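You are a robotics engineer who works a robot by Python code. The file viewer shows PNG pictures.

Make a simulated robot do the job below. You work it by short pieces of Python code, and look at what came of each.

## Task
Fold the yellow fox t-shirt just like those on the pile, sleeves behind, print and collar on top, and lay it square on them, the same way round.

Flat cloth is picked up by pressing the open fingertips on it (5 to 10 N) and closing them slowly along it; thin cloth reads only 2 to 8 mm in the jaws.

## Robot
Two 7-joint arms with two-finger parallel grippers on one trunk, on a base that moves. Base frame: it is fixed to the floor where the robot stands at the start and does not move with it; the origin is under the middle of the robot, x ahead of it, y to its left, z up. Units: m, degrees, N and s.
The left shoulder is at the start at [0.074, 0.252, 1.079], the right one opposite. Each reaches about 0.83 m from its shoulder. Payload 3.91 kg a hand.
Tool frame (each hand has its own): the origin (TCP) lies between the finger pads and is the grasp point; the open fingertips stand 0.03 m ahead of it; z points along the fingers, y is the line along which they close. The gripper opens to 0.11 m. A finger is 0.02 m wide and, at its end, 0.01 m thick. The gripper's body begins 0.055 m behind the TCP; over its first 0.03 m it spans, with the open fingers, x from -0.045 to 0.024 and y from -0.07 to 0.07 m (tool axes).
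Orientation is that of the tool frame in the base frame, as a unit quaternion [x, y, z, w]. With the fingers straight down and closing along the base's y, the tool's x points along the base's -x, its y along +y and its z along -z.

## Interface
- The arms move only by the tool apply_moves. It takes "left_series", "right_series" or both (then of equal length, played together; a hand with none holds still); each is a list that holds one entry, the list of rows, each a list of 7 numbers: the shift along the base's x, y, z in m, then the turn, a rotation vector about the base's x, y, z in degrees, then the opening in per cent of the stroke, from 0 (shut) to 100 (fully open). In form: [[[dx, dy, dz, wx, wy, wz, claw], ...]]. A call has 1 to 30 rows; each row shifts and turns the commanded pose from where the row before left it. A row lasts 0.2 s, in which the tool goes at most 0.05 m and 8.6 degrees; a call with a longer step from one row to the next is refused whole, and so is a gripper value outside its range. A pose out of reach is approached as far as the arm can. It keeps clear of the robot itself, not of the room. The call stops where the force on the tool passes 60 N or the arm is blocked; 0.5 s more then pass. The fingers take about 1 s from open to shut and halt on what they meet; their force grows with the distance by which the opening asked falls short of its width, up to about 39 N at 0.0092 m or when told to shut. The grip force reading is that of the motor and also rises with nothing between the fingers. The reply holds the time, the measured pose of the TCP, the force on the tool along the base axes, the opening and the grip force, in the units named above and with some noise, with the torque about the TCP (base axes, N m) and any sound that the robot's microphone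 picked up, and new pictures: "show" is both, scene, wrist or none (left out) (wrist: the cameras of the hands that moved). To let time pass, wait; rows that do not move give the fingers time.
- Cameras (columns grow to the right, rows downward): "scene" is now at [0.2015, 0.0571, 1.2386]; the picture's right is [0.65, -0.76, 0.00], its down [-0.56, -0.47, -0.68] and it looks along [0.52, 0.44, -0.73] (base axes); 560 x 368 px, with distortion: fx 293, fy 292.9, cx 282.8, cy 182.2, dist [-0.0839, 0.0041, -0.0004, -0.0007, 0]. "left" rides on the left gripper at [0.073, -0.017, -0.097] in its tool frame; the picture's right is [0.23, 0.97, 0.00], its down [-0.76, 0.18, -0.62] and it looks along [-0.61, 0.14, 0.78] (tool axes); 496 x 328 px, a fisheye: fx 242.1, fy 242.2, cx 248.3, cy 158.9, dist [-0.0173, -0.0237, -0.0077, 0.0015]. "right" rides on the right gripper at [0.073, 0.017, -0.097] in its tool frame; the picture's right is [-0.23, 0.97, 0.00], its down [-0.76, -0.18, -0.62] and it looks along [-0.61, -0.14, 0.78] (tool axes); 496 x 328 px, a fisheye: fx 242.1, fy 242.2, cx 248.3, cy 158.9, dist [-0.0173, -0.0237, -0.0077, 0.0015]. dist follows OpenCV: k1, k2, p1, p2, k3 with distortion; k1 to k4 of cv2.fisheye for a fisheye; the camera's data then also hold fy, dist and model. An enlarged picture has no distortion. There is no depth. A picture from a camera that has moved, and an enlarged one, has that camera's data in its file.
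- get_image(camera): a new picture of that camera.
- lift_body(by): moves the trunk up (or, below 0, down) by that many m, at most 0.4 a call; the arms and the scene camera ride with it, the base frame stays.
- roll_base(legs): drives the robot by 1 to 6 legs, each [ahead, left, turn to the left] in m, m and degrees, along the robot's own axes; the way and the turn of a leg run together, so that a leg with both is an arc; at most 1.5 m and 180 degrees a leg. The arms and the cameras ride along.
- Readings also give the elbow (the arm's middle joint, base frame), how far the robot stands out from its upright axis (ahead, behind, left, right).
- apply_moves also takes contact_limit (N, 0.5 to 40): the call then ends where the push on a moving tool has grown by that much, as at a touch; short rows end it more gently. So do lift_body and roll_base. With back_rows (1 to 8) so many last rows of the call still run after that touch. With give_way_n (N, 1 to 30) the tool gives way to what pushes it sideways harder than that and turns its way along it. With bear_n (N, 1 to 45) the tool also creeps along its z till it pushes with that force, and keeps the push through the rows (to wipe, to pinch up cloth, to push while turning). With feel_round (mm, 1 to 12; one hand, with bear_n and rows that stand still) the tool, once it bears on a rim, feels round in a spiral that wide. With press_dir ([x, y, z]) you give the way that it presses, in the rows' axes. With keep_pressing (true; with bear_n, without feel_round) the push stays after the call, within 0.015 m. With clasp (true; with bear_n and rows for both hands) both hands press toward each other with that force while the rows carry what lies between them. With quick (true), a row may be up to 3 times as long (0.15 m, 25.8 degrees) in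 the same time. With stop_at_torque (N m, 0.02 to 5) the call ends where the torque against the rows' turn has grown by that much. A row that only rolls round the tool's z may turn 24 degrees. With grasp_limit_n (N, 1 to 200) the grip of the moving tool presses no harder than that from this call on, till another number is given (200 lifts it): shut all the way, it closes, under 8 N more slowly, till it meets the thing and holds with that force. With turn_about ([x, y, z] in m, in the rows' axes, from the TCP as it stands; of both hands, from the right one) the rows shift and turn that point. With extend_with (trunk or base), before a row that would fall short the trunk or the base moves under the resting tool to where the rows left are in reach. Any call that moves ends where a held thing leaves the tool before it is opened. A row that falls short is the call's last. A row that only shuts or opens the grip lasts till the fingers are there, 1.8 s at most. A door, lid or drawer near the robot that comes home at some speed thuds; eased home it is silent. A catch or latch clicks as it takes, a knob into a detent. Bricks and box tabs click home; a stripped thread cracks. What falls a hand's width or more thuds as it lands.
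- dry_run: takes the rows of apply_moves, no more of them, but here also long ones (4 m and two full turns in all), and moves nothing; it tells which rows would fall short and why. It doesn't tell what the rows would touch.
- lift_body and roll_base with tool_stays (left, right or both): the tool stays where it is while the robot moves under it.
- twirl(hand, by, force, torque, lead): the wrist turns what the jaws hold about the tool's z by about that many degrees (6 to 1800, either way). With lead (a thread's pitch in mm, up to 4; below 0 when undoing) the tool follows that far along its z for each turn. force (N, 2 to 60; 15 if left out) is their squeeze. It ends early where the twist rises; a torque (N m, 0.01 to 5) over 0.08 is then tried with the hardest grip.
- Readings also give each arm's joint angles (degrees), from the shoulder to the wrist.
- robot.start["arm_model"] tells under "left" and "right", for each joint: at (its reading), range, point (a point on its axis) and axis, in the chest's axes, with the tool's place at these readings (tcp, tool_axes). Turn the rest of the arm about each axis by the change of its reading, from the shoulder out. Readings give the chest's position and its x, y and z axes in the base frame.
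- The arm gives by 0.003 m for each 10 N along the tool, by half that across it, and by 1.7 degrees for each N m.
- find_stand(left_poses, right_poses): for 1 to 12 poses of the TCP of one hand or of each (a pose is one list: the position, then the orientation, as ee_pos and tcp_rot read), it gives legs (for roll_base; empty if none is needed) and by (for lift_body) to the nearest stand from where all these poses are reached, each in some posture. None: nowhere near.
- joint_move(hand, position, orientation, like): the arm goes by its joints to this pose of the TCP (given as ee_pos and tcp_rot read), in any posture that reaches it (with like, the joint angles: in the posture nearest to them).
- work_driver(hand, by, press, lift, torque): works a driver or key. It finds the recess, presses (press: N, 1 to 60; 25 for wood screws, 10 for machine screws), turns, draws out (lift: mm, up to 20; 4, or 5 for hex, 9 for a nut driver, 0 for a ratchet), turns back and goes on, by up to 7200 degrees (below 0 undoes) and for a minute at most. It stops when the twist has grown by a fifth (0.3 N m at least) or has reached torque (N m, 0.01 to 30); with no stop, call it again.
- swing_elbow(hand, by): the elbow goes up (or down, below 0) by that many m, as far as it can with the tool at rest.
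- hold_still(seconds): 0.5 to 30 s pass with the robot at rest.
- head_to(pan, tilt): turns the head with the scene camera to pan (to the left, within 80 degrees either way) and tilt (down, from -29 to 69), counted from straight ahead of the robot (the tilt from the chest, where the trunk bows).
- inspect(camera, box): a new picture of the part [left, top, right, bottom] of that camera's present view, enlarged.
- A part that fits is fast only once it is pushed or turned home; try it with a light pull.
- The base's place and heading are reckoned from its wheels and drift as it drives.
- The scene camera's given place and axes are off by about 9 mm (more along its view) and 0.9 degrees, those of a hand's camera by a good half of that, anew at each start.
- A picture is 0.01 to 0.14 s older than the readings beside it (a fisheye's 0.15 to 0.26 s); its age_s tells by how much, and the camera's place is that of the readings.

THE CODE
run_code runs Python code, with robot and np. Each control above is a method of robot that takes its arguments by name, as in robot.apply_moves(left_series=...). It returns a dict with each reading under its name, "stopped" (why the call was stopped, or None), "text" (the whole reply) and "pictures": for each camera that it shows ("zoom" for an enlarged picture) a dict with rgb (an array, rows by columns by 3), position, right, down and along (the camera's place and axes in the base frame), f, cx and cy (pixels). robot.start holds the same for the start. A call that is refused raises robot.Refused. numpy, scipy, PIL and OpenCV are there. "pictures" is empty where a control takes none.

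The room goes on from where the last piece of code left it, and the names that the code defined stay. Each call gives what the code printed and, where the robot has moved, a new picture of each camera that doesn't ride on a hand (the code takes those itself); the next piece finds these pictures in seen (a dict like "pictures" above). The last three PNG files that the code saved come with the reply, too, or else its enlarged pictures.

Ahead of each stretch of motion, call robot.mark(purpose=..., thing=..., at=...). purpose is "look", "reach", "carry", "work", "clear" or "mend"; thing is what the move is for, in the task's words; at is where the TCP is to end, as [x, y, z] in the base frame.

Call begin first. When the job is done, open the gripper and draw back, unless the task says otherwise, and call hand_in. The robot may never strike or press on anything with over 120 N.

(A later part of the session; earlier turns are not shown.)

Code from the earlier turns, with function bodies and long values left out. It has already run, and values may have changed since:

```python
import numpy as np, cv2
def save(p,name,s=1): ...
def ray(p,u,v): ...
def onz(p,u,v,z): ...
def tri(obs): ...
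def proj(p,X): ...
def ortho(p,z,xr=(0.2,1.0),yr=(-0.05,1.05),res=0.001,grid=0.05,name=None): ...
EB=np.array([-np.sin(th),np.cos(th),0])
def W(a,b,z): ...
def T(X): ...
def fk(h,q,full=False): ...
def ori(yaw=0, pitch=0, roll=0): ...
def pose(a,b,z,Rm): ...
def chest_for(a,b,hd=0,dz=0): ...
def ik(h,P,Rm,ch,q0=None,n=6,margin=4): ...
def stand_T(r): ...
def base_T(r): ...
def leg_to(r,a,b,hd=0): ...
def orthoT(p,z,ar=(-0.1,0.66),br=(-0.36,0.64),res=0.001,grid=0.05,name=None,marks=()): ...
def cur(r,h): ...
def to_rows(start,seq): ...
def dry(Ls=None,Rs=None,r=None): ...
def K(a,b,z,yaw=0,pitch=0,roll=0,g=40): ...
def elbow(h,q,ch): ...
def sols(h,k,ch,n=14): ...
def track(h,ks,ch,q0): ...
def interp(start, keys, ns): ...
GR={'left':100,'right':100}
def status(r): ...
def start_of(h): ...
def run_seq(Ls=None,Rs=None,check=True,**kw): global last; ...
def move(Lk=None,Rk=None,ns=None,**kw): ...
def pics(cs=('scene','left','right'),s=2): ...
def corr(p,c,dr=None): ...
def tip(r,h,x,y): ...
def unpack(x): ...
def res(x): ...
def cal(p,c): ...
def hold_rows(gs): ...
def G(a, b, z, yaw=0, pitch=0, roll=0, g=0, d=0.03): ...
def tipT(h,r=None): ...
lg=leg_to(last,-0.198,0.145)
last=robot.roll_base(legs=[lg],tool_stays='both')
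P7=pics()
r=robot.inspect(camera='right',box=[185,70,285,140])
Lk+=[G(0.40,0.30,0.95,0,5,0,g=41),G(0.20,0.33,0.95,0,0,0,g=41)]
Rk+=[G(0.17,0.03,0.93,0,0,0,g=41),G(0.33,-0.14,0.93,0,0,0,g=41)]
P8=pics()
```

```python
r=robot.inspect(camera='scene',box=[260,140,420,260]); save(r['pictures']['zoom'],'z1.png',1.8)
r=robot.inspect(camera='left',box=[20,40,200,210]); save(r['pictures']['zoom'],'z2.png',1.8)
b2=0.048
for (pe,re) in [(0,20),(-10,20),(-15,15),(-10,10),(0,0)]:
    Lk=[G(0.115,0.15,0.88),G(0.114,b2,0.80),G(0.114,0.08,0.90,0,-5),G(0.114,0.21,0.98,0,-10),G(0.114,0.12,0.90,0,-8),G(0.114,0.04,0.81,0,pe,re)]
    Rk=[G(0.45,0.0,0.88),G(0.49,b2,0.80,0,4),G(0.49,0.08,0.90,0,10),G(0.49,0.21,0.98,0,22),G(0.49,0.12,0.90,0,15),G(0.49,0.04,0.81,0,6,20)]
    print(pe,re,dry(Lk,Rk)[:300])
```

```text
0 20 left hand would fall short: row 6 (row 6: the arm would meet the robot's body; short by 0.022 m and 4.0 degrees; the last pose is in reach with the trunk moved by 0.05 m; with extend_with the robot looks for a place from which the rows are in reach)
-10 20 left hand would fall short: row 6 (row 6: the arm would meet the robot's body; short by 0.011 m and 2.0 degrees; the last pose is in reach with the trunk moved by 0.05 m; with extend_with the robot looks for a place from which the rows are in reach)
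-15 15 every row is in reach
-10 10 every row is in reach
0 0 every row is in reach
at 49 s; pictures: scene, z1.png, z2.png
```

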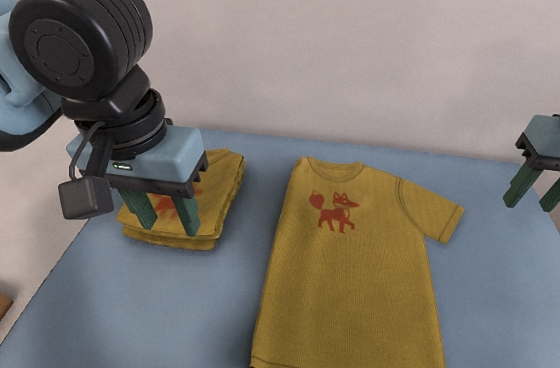

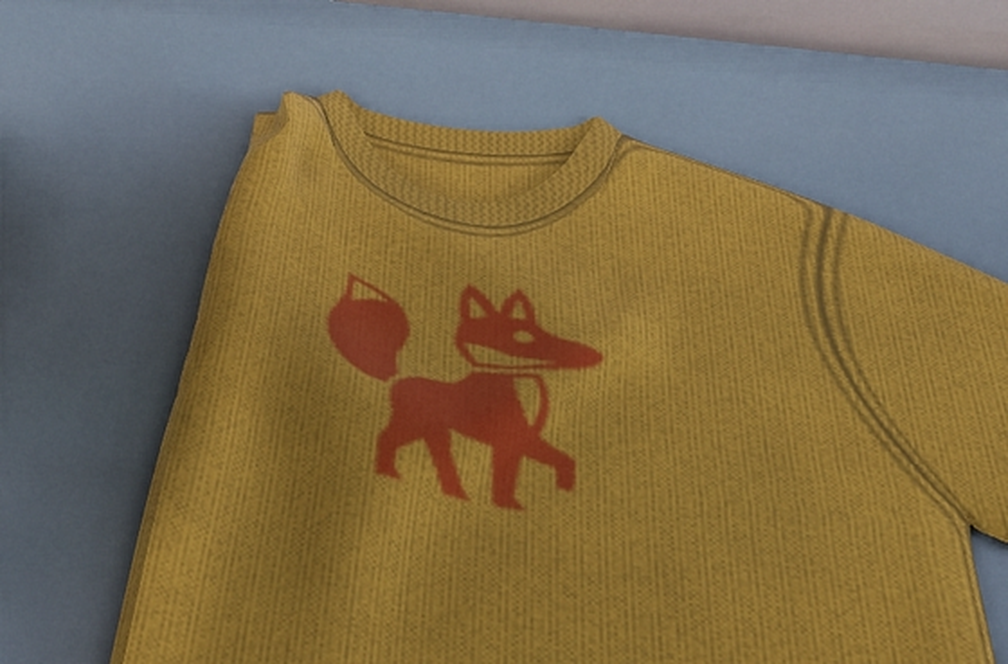

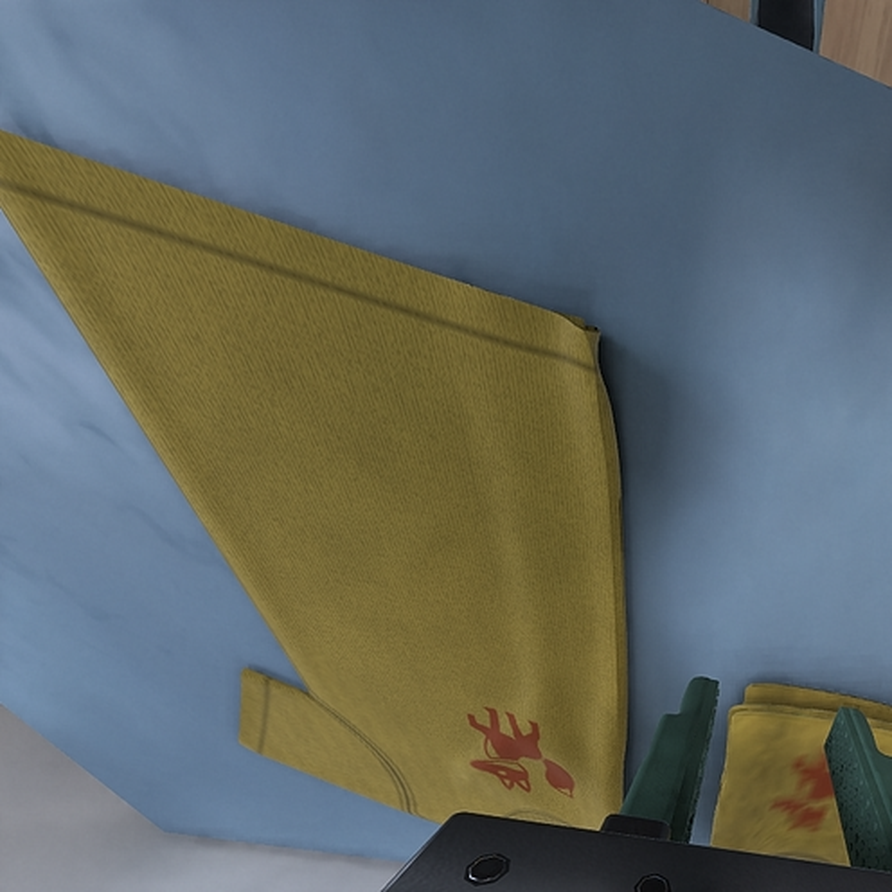

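```python
robot.mark(purpose='reach',thing='yellow fox t-shirt, right crease',at=list(W(0.488,0.047,0.85)))
Lk=[G(0.14,0.16,0.90,g=41),G(0.116,0.047,0.822,g=41)]
Rk=[G(0.43,-0.03,0.885,0,2,g=41),G(0.488,0.047,0.822,0,3,g=41)]
move(Lk,Rk,[5,5])
P9=pics(('left','right'))
orthoT(cal(P9['left'],'left'),0.804,ar=(0.0,0.27),br=(-0.15,0.30),res=0.0005,grid=0.02,name='o2.png');
orthoT(cal(P9['right'],'right'),0.804,ar=(0.35,0.62),br=(-0.15,0.30),res=0.0005,grid=0.02,name='o1.png');
```

```text
left T [0.1168 0.0467 0.8513] F [0.3, 0.0, 0.7] w 0.0452 g 0.1 q [115.9, -5.3, -92.8, 106.6, 84.4, -89.3, 111.8]
right T [0.4855 0.0483 0.8519] F [-0.1, 0.0, -0.2] w 0.0452 g 0.0 q [118.4, 6.4, -92.6, 42.5, -91.4, 83.6, -143.8]
stopped None clock 51.1 base [-0.195  0.151  0.1  ]
  > left joints allow a turn about the tool's z of: [280.0, -60.0]
  > right joints allow a turn about the tool's z of: [310.0, -20.0]
at 51 s; pictures: scene, right.png, o2.png, o1.png
```

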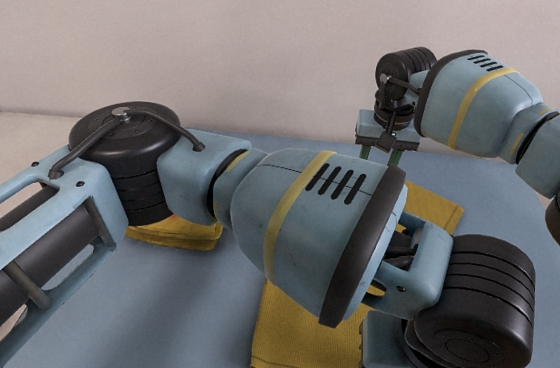

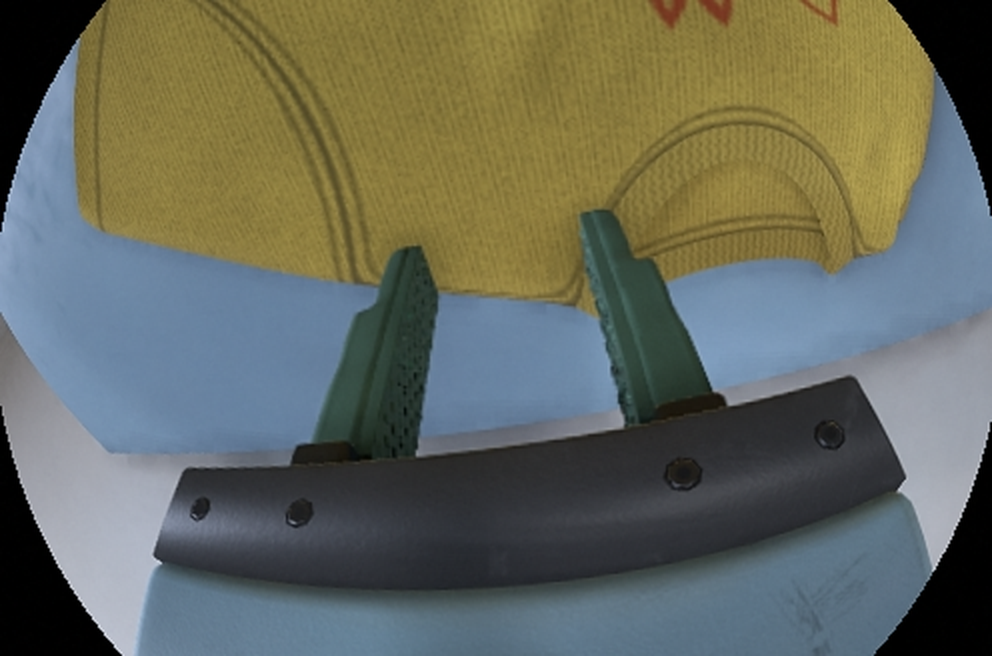

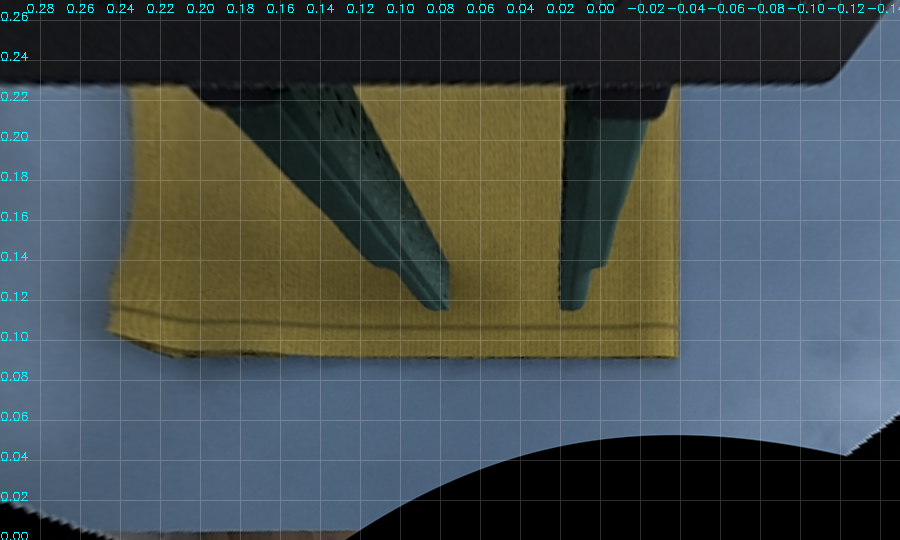

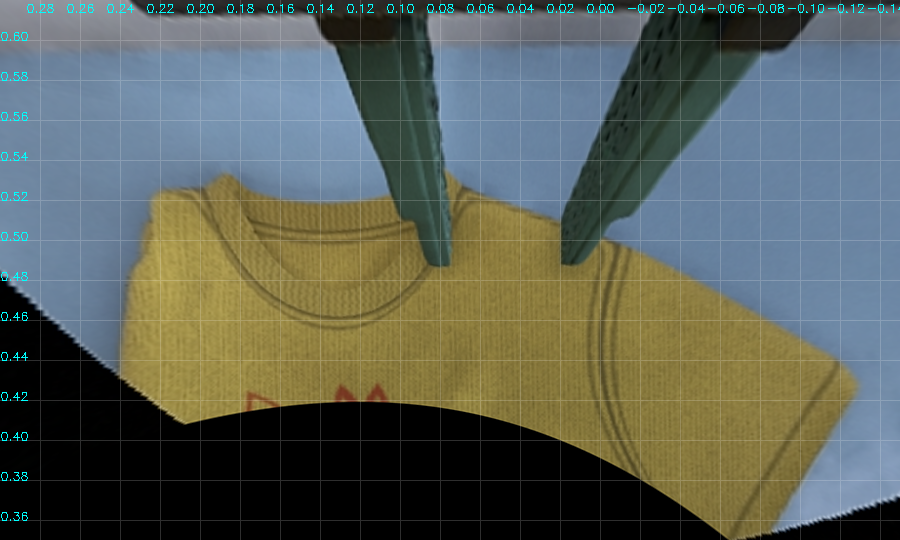

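```python
robot.mark(purpose='work',thing='pinch up the yellow fox t-shirt at the right crease',at=list(W(0.487,0.067,0.831)))
move([G(0.115,0.043,0.805,g=41)],[G(0.488,0.047,0.805,0,3,g=41)],[2])
def pinch_rows(g0,n,shift,npress=6):
    rows=[[0,0,0,0,0,0,float(g0)] for _ in range(npress)]
    for i in range(n):
        g=g0*(1-(i+1)/n); g=0 if i==n-1 else max(g,0)
        rows.append([*map(float,np.array(shift)/n),0,0,0,float(g)])
    rows+=[[0,0,0,0,0,0,0.]]*2
    return [rows]
pr=pinch_rows(41,11,0.02*EB)
last=robot.apply_moves(left_series=pr,right_series=pr,bear_n=7); status(last); GR['left']=GR['right']=0
P10=pics(('left','right'))
r=robot.inspect(camera='left',box=[205,80,295,140]); save(r['pictures']['zoom'],'z1.png',2)
```

```text
left T [0.1145 0.0436 0.8357] F [0.3, 0.0, 0.5] w 0.0452 g 0.1 q [114.4, -5.8, -94.4, 105.9, 82.5, -88.2, 112.4]
right T [0.4871 0.0462 0.8346] F [0.2, 0.2, 0.0] w 0.0452 g 0.0 q [116.9, 6.0, -93.0, 41.1, -92.0, 82.0, -144.6]
stopped None clock 51.9 base [-0.195  0.151  0.1  ]
  > left joints allow a turn about the tool's z of: [280.0, -60.0]
  > right joints allow a turn about the tool's z of: [310.0, -20.0]
left T [0.1137 0.062  0.831 ] F [0.5, -1.7, 6.6] w 0.0042 g 6.6 q [113.9, -2.7, -95.0, 109.6, 81.3, -87.9, 113.0]
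right T [0.4875 0.0658 0.8303] F [0.4, -1.7, 7.4] w 0.0046 g 7.9 q [116.4, 2.0, -93.1, 36.6, -92.2, 81.8, -144.8]
stopped None clock 55.8 base [-0.195  0.151  0.1  ]
  > left joints allow a turn about the tool's z of: [280.0, -60.0]
  > right joints allow a turn about the tool's z of: [310.0, -20.0]
at 56 s; pictures: scene, left.png, right.png, z1.png
```

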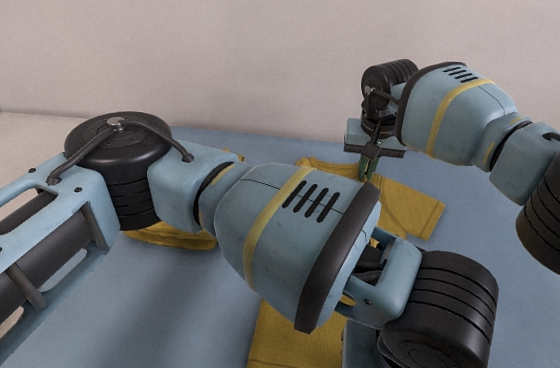

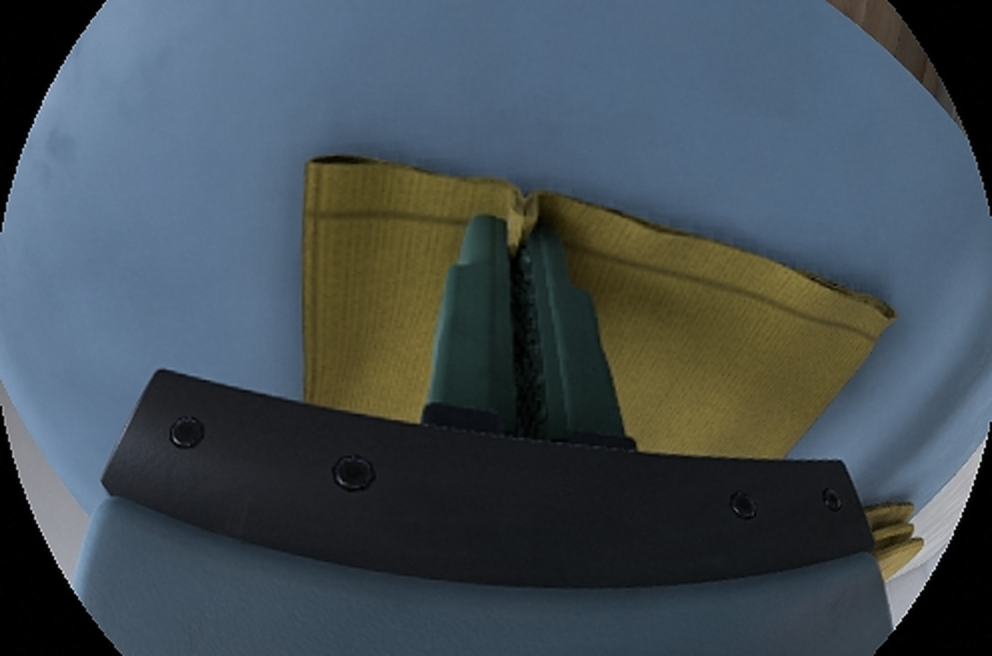

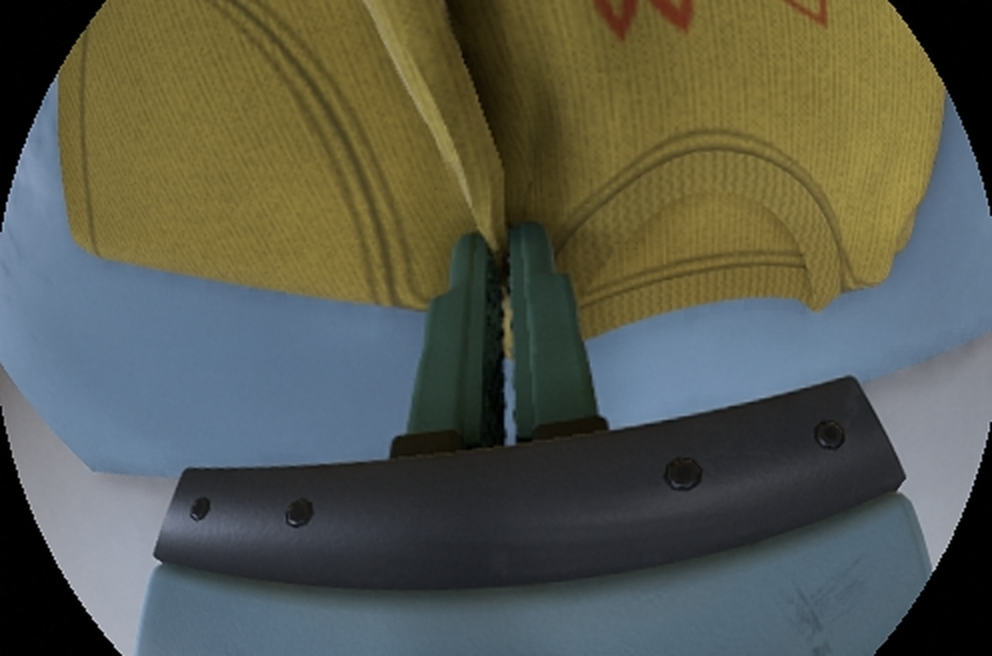

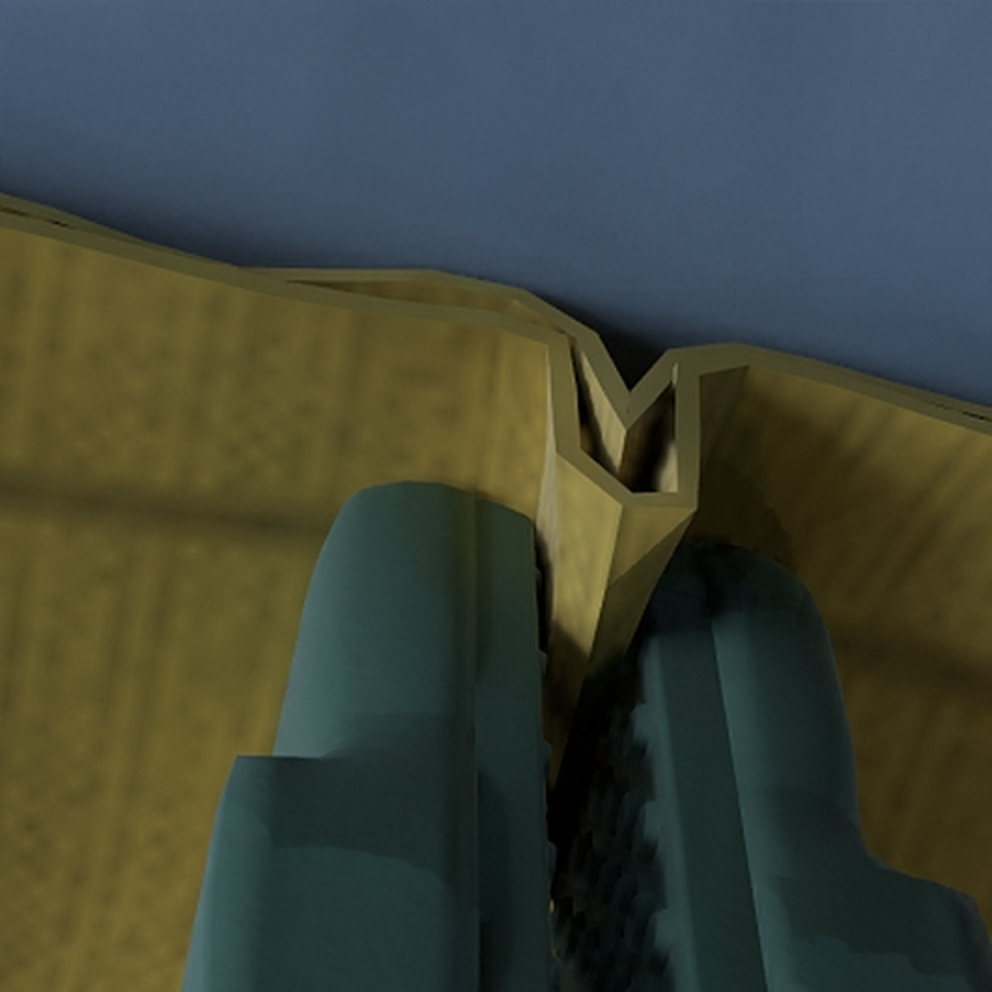

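```python
last=robot.hold_still(seconds=0.6); status(last)
print(tipT('left'),tipT('right'))
r=robot.inspect(camera='left',box=[205,80,295,140]); save(r['pictures']['zoom'],'z1.png',2)
```

```text
left T [0.1137 0.062  0.831 ] F [0.5, -1.8, 7.0] w 0.0042 g 6.2 q [113.9, -2.7, -95.0, 109.6, 81.3, -87.9, 113.0]
right T [0.4875 0.0657 0.8303] F [0.6, -1.3, 7.2] w 0.0046 g 7.9 q [116.4, 2.0, -93.1, 36.6, -92.2, 81.8, -144.8]
stopped None clock 56.4 base [-0.195  0.151  0.1  ]
[0.1139 0.0619 0.801 ] [0.4891 0.0656 0.8003]
at 56 s; pictures: scene, z1.png
```

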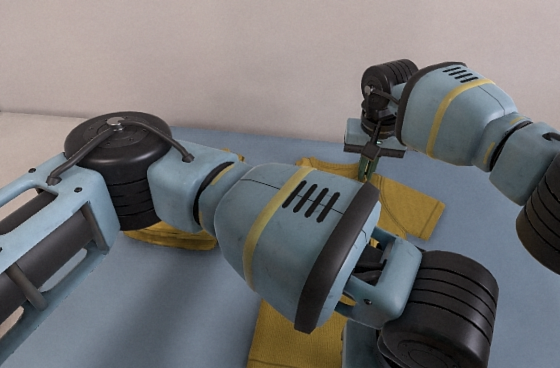

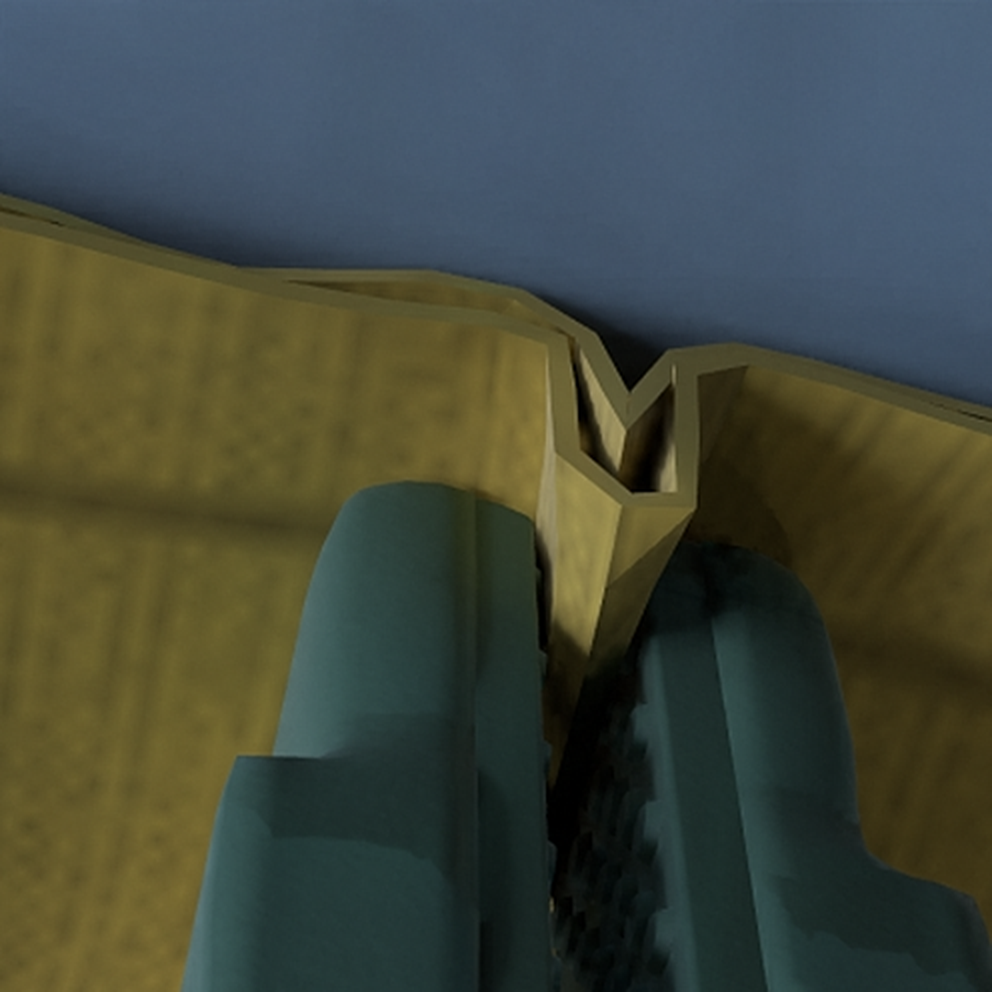

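```python
last=robot.apply_moves(left_series=hold_rows([0,0]),right_series=hold_rows([0,0]),grasp_limit_n=200); status(last)
r=robot.inspect(camera='left',box=[205,80,295,140]); save(r['pictures']['zoom'],'z1.png',2)
```

```text
left T [0.1137 0.062  0.831 ] F [0.4, -1.9, 6.9] w 0.0042 g 6.4 q [113.9, -2.7, -95.0, 109.6, 81.3, -87.9, 113.0]
right T [0.4875 0.0657 0.8303] F [0.6, -1.4, 7.1] w 0.0046 g 7.6 q [116.4, 2.0, -93.1, 36.6, -92.2, 81.8, -144.8]
stopped None clock 56.9 base [-0.195  0.151  0.1  ]
  > left joints allow a turn about the tool's z of: [280.0, -60.0]
  > right joints allow a turn about the tool's z of: [310.0, -20.0]
at 57 s; pictures: scene, z1.png
```

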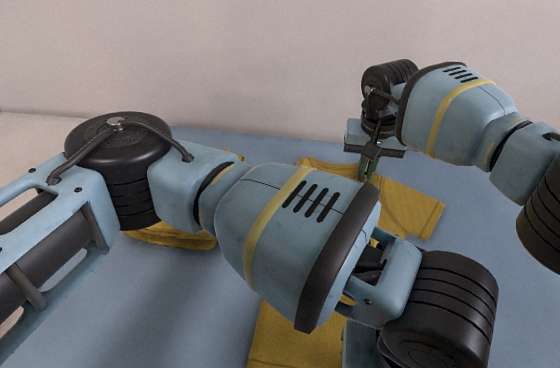

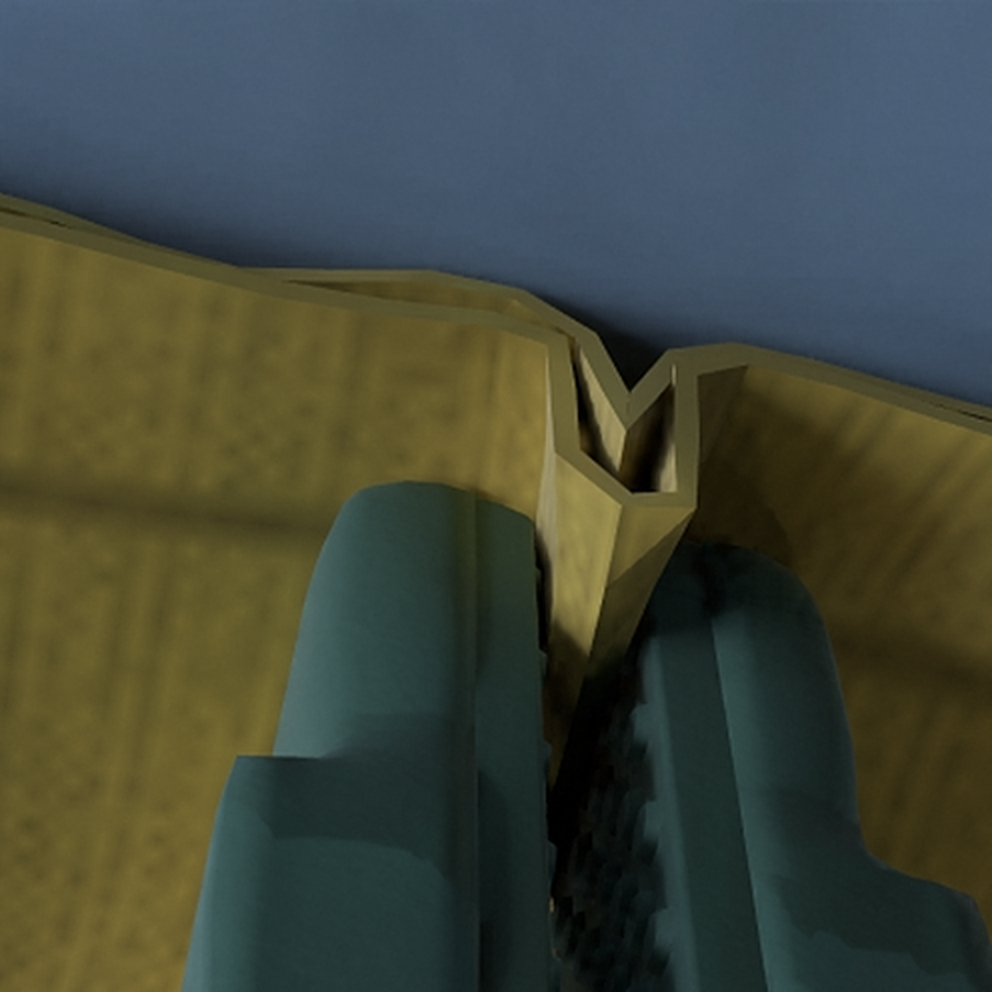

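```python
robot.mark(purpose='mend',thing='weak pinch on the yellow fox t-shirt',at=list(last['right_ee_pos']))
last=robot.apply_moves(left_series=hold_rows([10,0,0]),right_series=hold_rows([10,0,0]),bear_n=7); status(last)
r=robot.inspect(camera='left',box=[205,80,295,140]); save(r['pictures']['zoom'],'z1.png',2)
```

```text
left T [0.1139 0.0633 0.8311] F [0.9, -1.0, 7.3] w 0.0038 g 13.4 q [113.9, -2.6, -95.0, 109.7, 81.4, -88.0, 112.8]
right T [0.488  0.0663 0.8305] F [0.2, -0.6, 7.2] w 0.004 g 11.9 q [116.3, 1.5, -92.8, 35.4, -91.9, 81.9, -145.6]
stopped None clock 62.7 base [-0.195  0.151  0.1  ]
  > left joints allow a turn about the tool's z of: [280.0, -60.0]
  > right joints allow a turn about the tool's z of: [310.0, -20.0]
at 63 s; pictures: scene, z1.png
```

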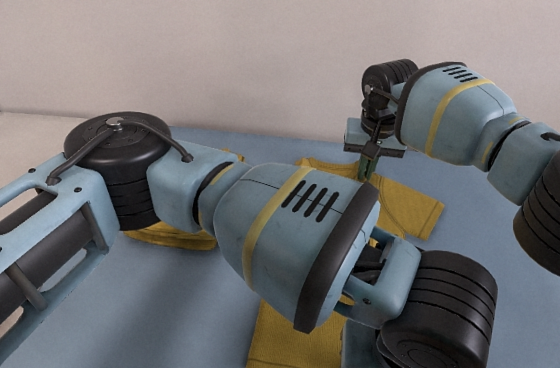

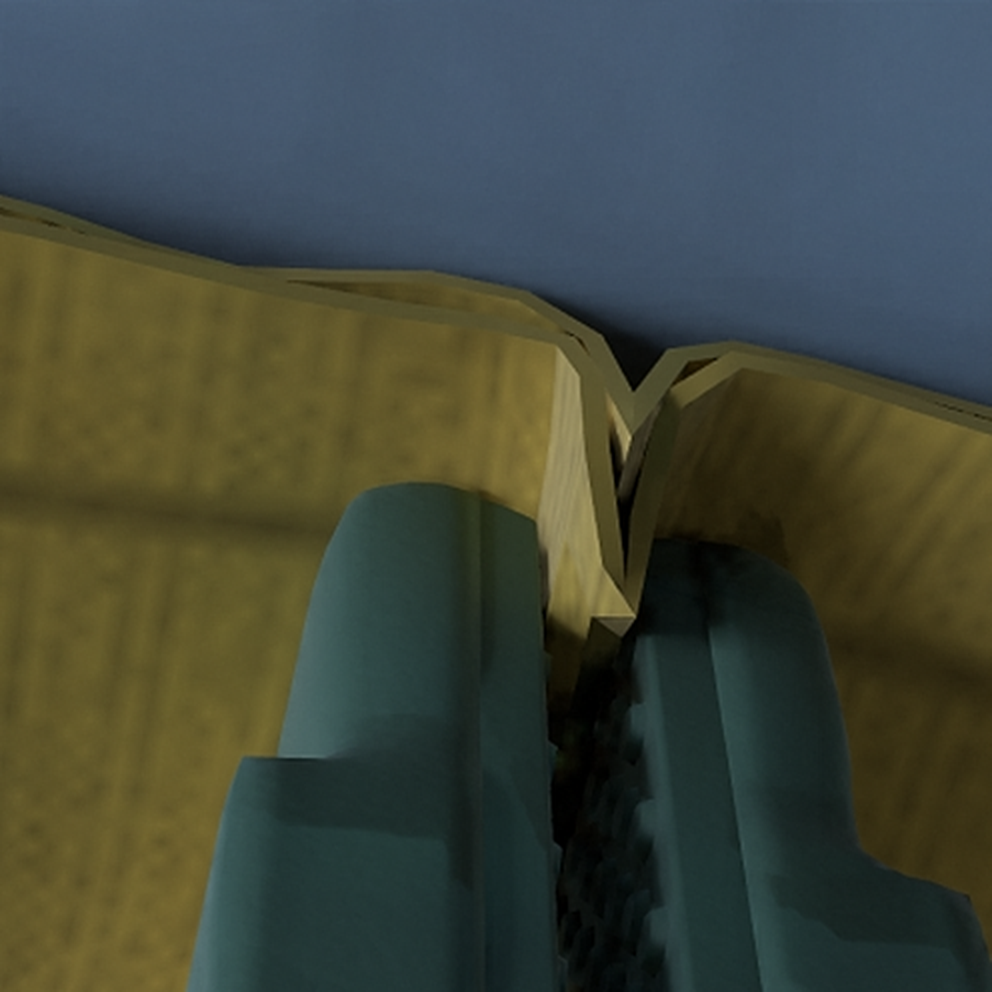

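```python
aL,aR=0.1140,0.4900
path=[(0.072,0.825),(0.095,0.875),(0.135,0.925),(0.185,0.958),(0.226,0.973)]
pl=[0,-2,-5,-8,-10]; pr_=[4,8,13,19,23]
Lk=[G(aL,b-0.002,z,0,p) for (b,z),p in zip(path,pl)]; Rk=[G(aR,b,z,0,p) for (b,z),p in zip(path,pr_)]
robot.mark(purpose='work',thing='fold the right side of the yellow fox t-shirt behind',at=list(Rk[-1][0]))
move(Lk,Rk,[3,3,3,3,4])
P11=pics()
```

```text
Traceback (most recent call last):
  File "code34", line 7, in <module>
    move(Lk,Rk,[3,3,3,3,4])
    ~~~~^^^^^^^^^^^^^^^^^^^
  File "code17", line 32, in move
    return run_seq(interp(start_of('left'),Lk,ns) if Lk else None,interp(start_of('right'),Rk,ns) if Rk else None,**kw)
  File "code17", line 26, in run_seq
    if 'every row is in reach' not in t: raise RuntimeError(t)
                                         ^^^^^^^^^^^^^^^^^^^^^
RuntimeError: right hand would fall short: row 15, 16 (row 15: the arm would meet the robot's body; short by 0.006 m and 1.0 degrees; no clear posture reaches the last pose from here; it does with the base 0.1 m ahead and 0.0 to the left; it does with the tool turned by [12.0, -8.0, 4.0] degrees about the base axes; with extend_with the robot looks for a place from which the rows are in reach)
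at 63 s; pictures: scene
```

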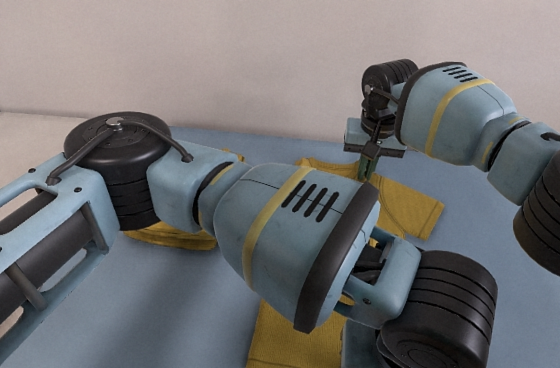

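```python
ro=[2,6,10,12,12]
Lk=[G(aL,b-0.002,z,0,p,r_) for (b,z),p,r_ in zip(path,pl,[1,3,5,6,6])]; Rk=[G(aR,b,z,0,p,r_) for (b,z),p,r_ in zip(path,[4,7,11,16,20],ro)]
robot.mark(purpose='work',thing='fold the right side of the yellow fox t-shirt behind',at=list(Rk[-1][0]))
move(Lk,Rk,[3,3,3,3,4])
P11=pics()
```

```text
left T [0.1193 0.2208 1.0002] F [0.7, 0.0, 0.2] w 0.0036 g 13.8 q [132.0, 22.7, -79.8, 123.0, 117.7, -100.1, 104.5]
right T [0.479  0.2208 0.9972] F [0.9, 0.7, -0.3] w 0.0039 g 11.2 q [129.7, -6.2, -86.8, 44.5, -94.1, 76.1, -126.3]
stopped None clock 66.4 base [-0.195  0.151  0.1  ]
  > left joints allow a turn about the tool's z of: [280.0, -90.0]
  > right joints allow a turn about the tool's z of: [300.0, -40.0]
at 67 s; pictures: scene, scene.png, left.png, right.png
```

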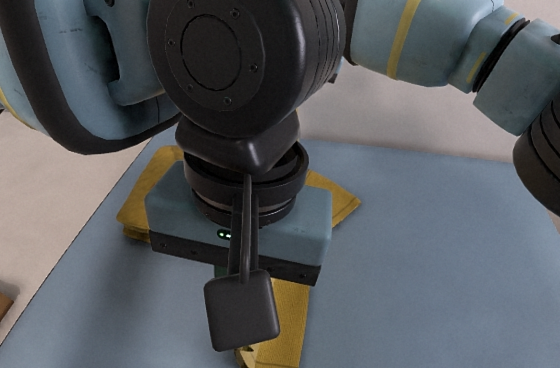

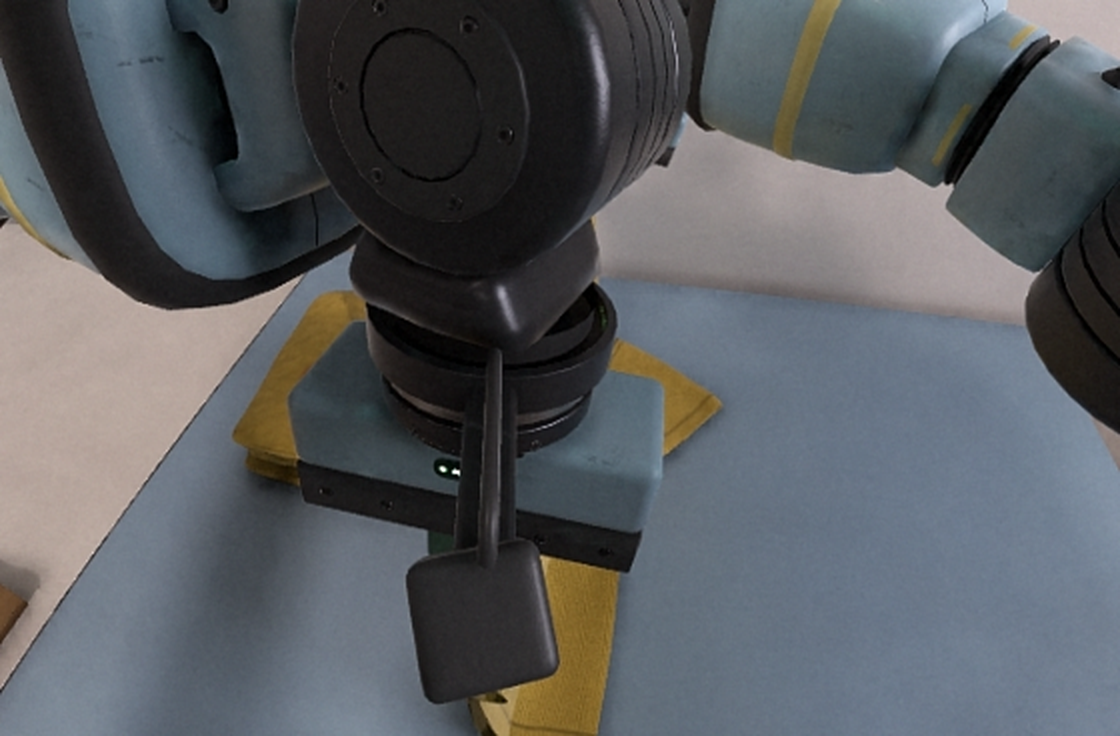

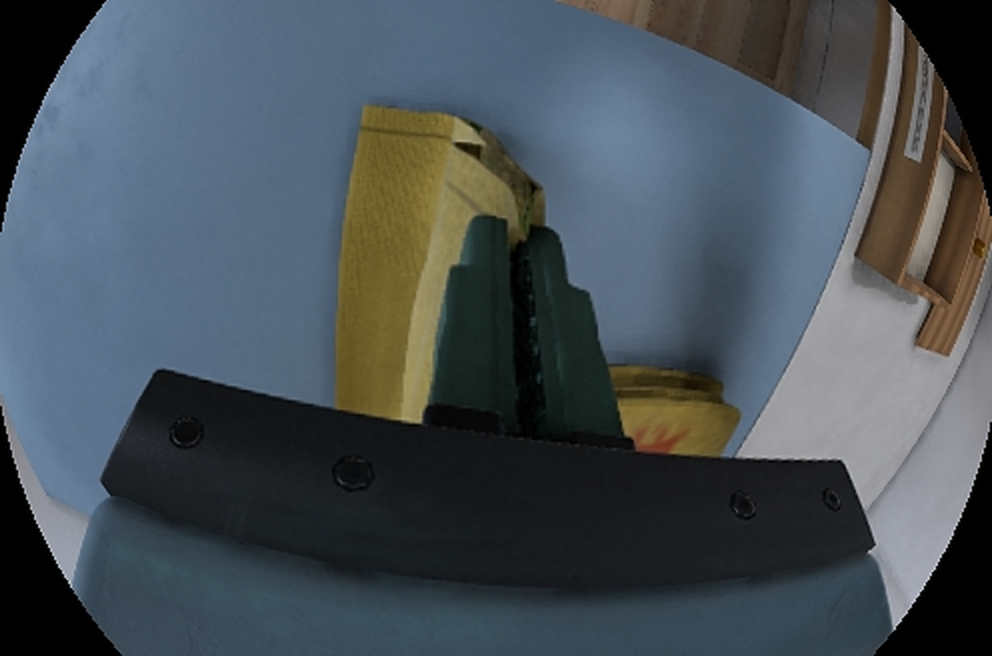

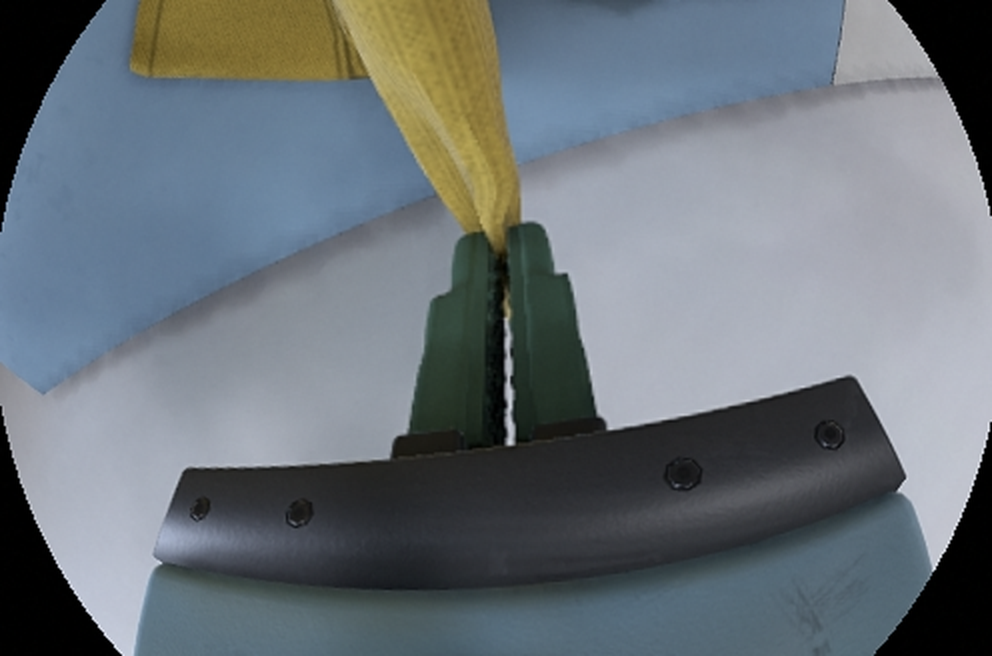

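```python
r=robot.inspect(camera='right',box=[120,0,260,100]); save(r['pictures']['zoom'],'z1.png',1.8)
r=robot.inspect(camera='left',box=[150,40,290,220]); save(r['pictures']['zoom'],'z2.png',1.8)
orthoT(cal(P11['scene'],'scene'),0.803,ar=(0.05,0.6),br=(-0.1,0.4),res=0.0007,grid=0.02,name='o1.png');
for c in ['scene','left','right']:
    print(c,proj(cal(P11[c],c),np.array([W(0.425,0.222,0.812),W(0.34,0.222,0.87)])))
```

```text
scene [[289.7308 186.2476]
 [282.6996 198.0492]]
left [[200.2044 248.3539]
 [205.7428 242.995 ]]
right [[188.1346 -20.8629]
 [162.9961 -87.271 ]]
at 69 s; pictures: z1.png, z2.png, o1.png
```

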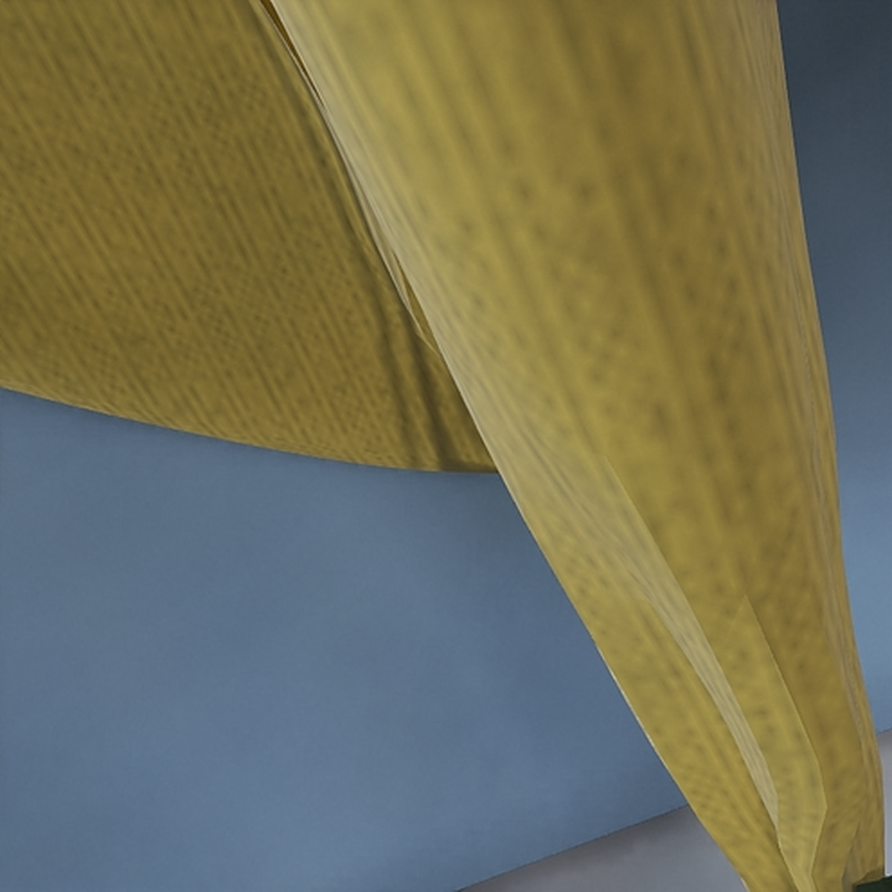

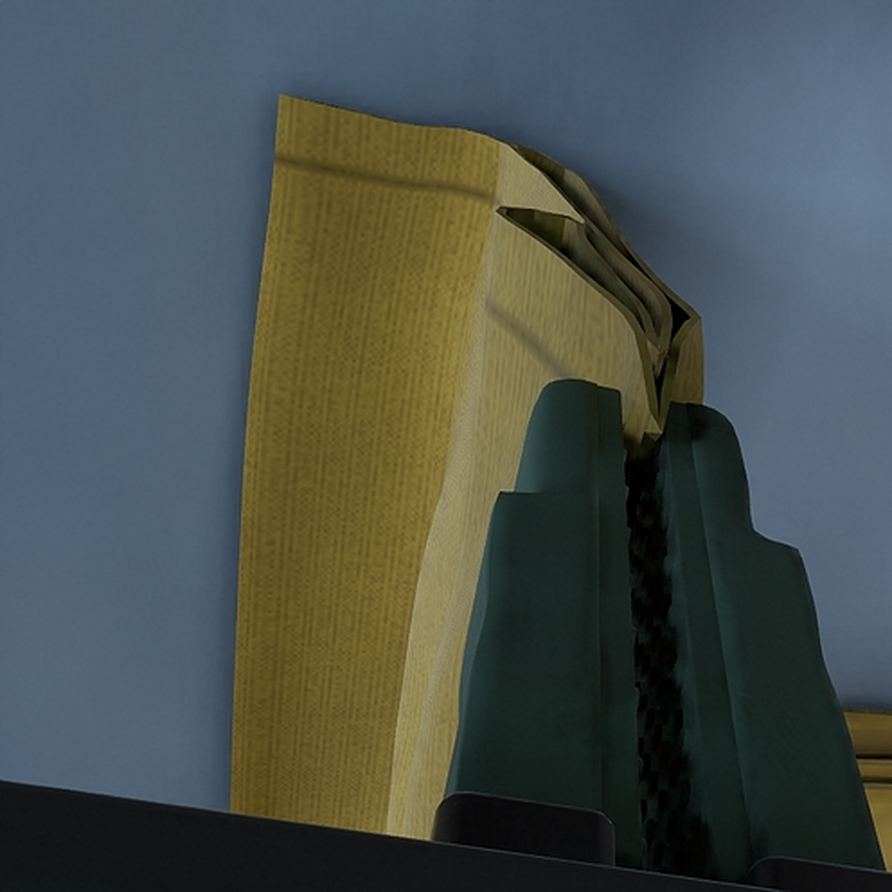

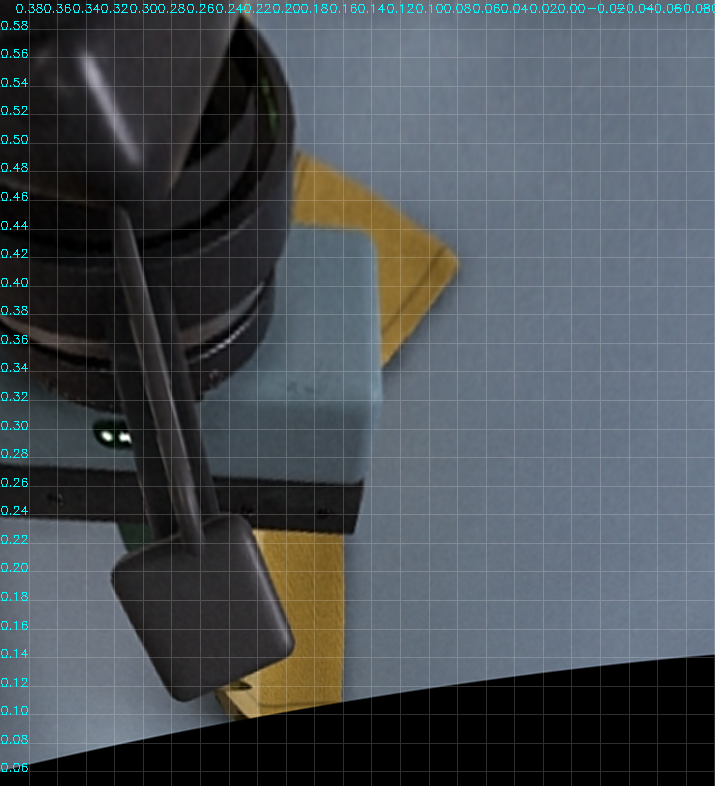

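```python
path=[(0.208,0.970),(0.165,0.923),(0.112,0.866),(0.052,0.812)]
Lk=[G(aL,b-0.003,z,0,p,r_) for (b,z),p,r_ in zip(path,[-10,-9,-10,-12],[6,8,12,16])]
Rk=[G(aR,b,z,0,p,r_) for (b,z),p,r_ in zip(path,[18,12,6,2],[13,17,25,35])]
robot.mark(purpose='work',thing='fold the right side of the yellow fox t-shirt behind',at=list(Rk[-1][0]))
move(Lk,Rk,[2,4,5,6])
P12=pics()
r=robot.inspect(camera='left',box=[205,70,305,140]); save(r['pictures']['zoom'],'z1.png',1.6)
```

```text
left T [0.1207 0.0412 0.8392] F [0.6, 0.7, 0.6] w 0.0036 g 14.0 q [119.2, -14.0, -98.6, 87.4, 103.3, -95.0, 103.1]
right T [0.4895 0.0342 0.8361] F [1.7, 0.9, 0.4] w 0.0039 g 10.9 q [107.1, 19.0, -74.0, 46.5, -76.0, 72.5, -158.4]
stopped None clock 73.1 base [-0.195  0.151  0.1  ]
  > left joints allow a turn about the tool's z of: [270.0, -50.0]
  > right joints allow a turn about the tool's z of: [340.0, -10.0]
at 73 s; pictures: scene, left.png, right.png, z1.png
```

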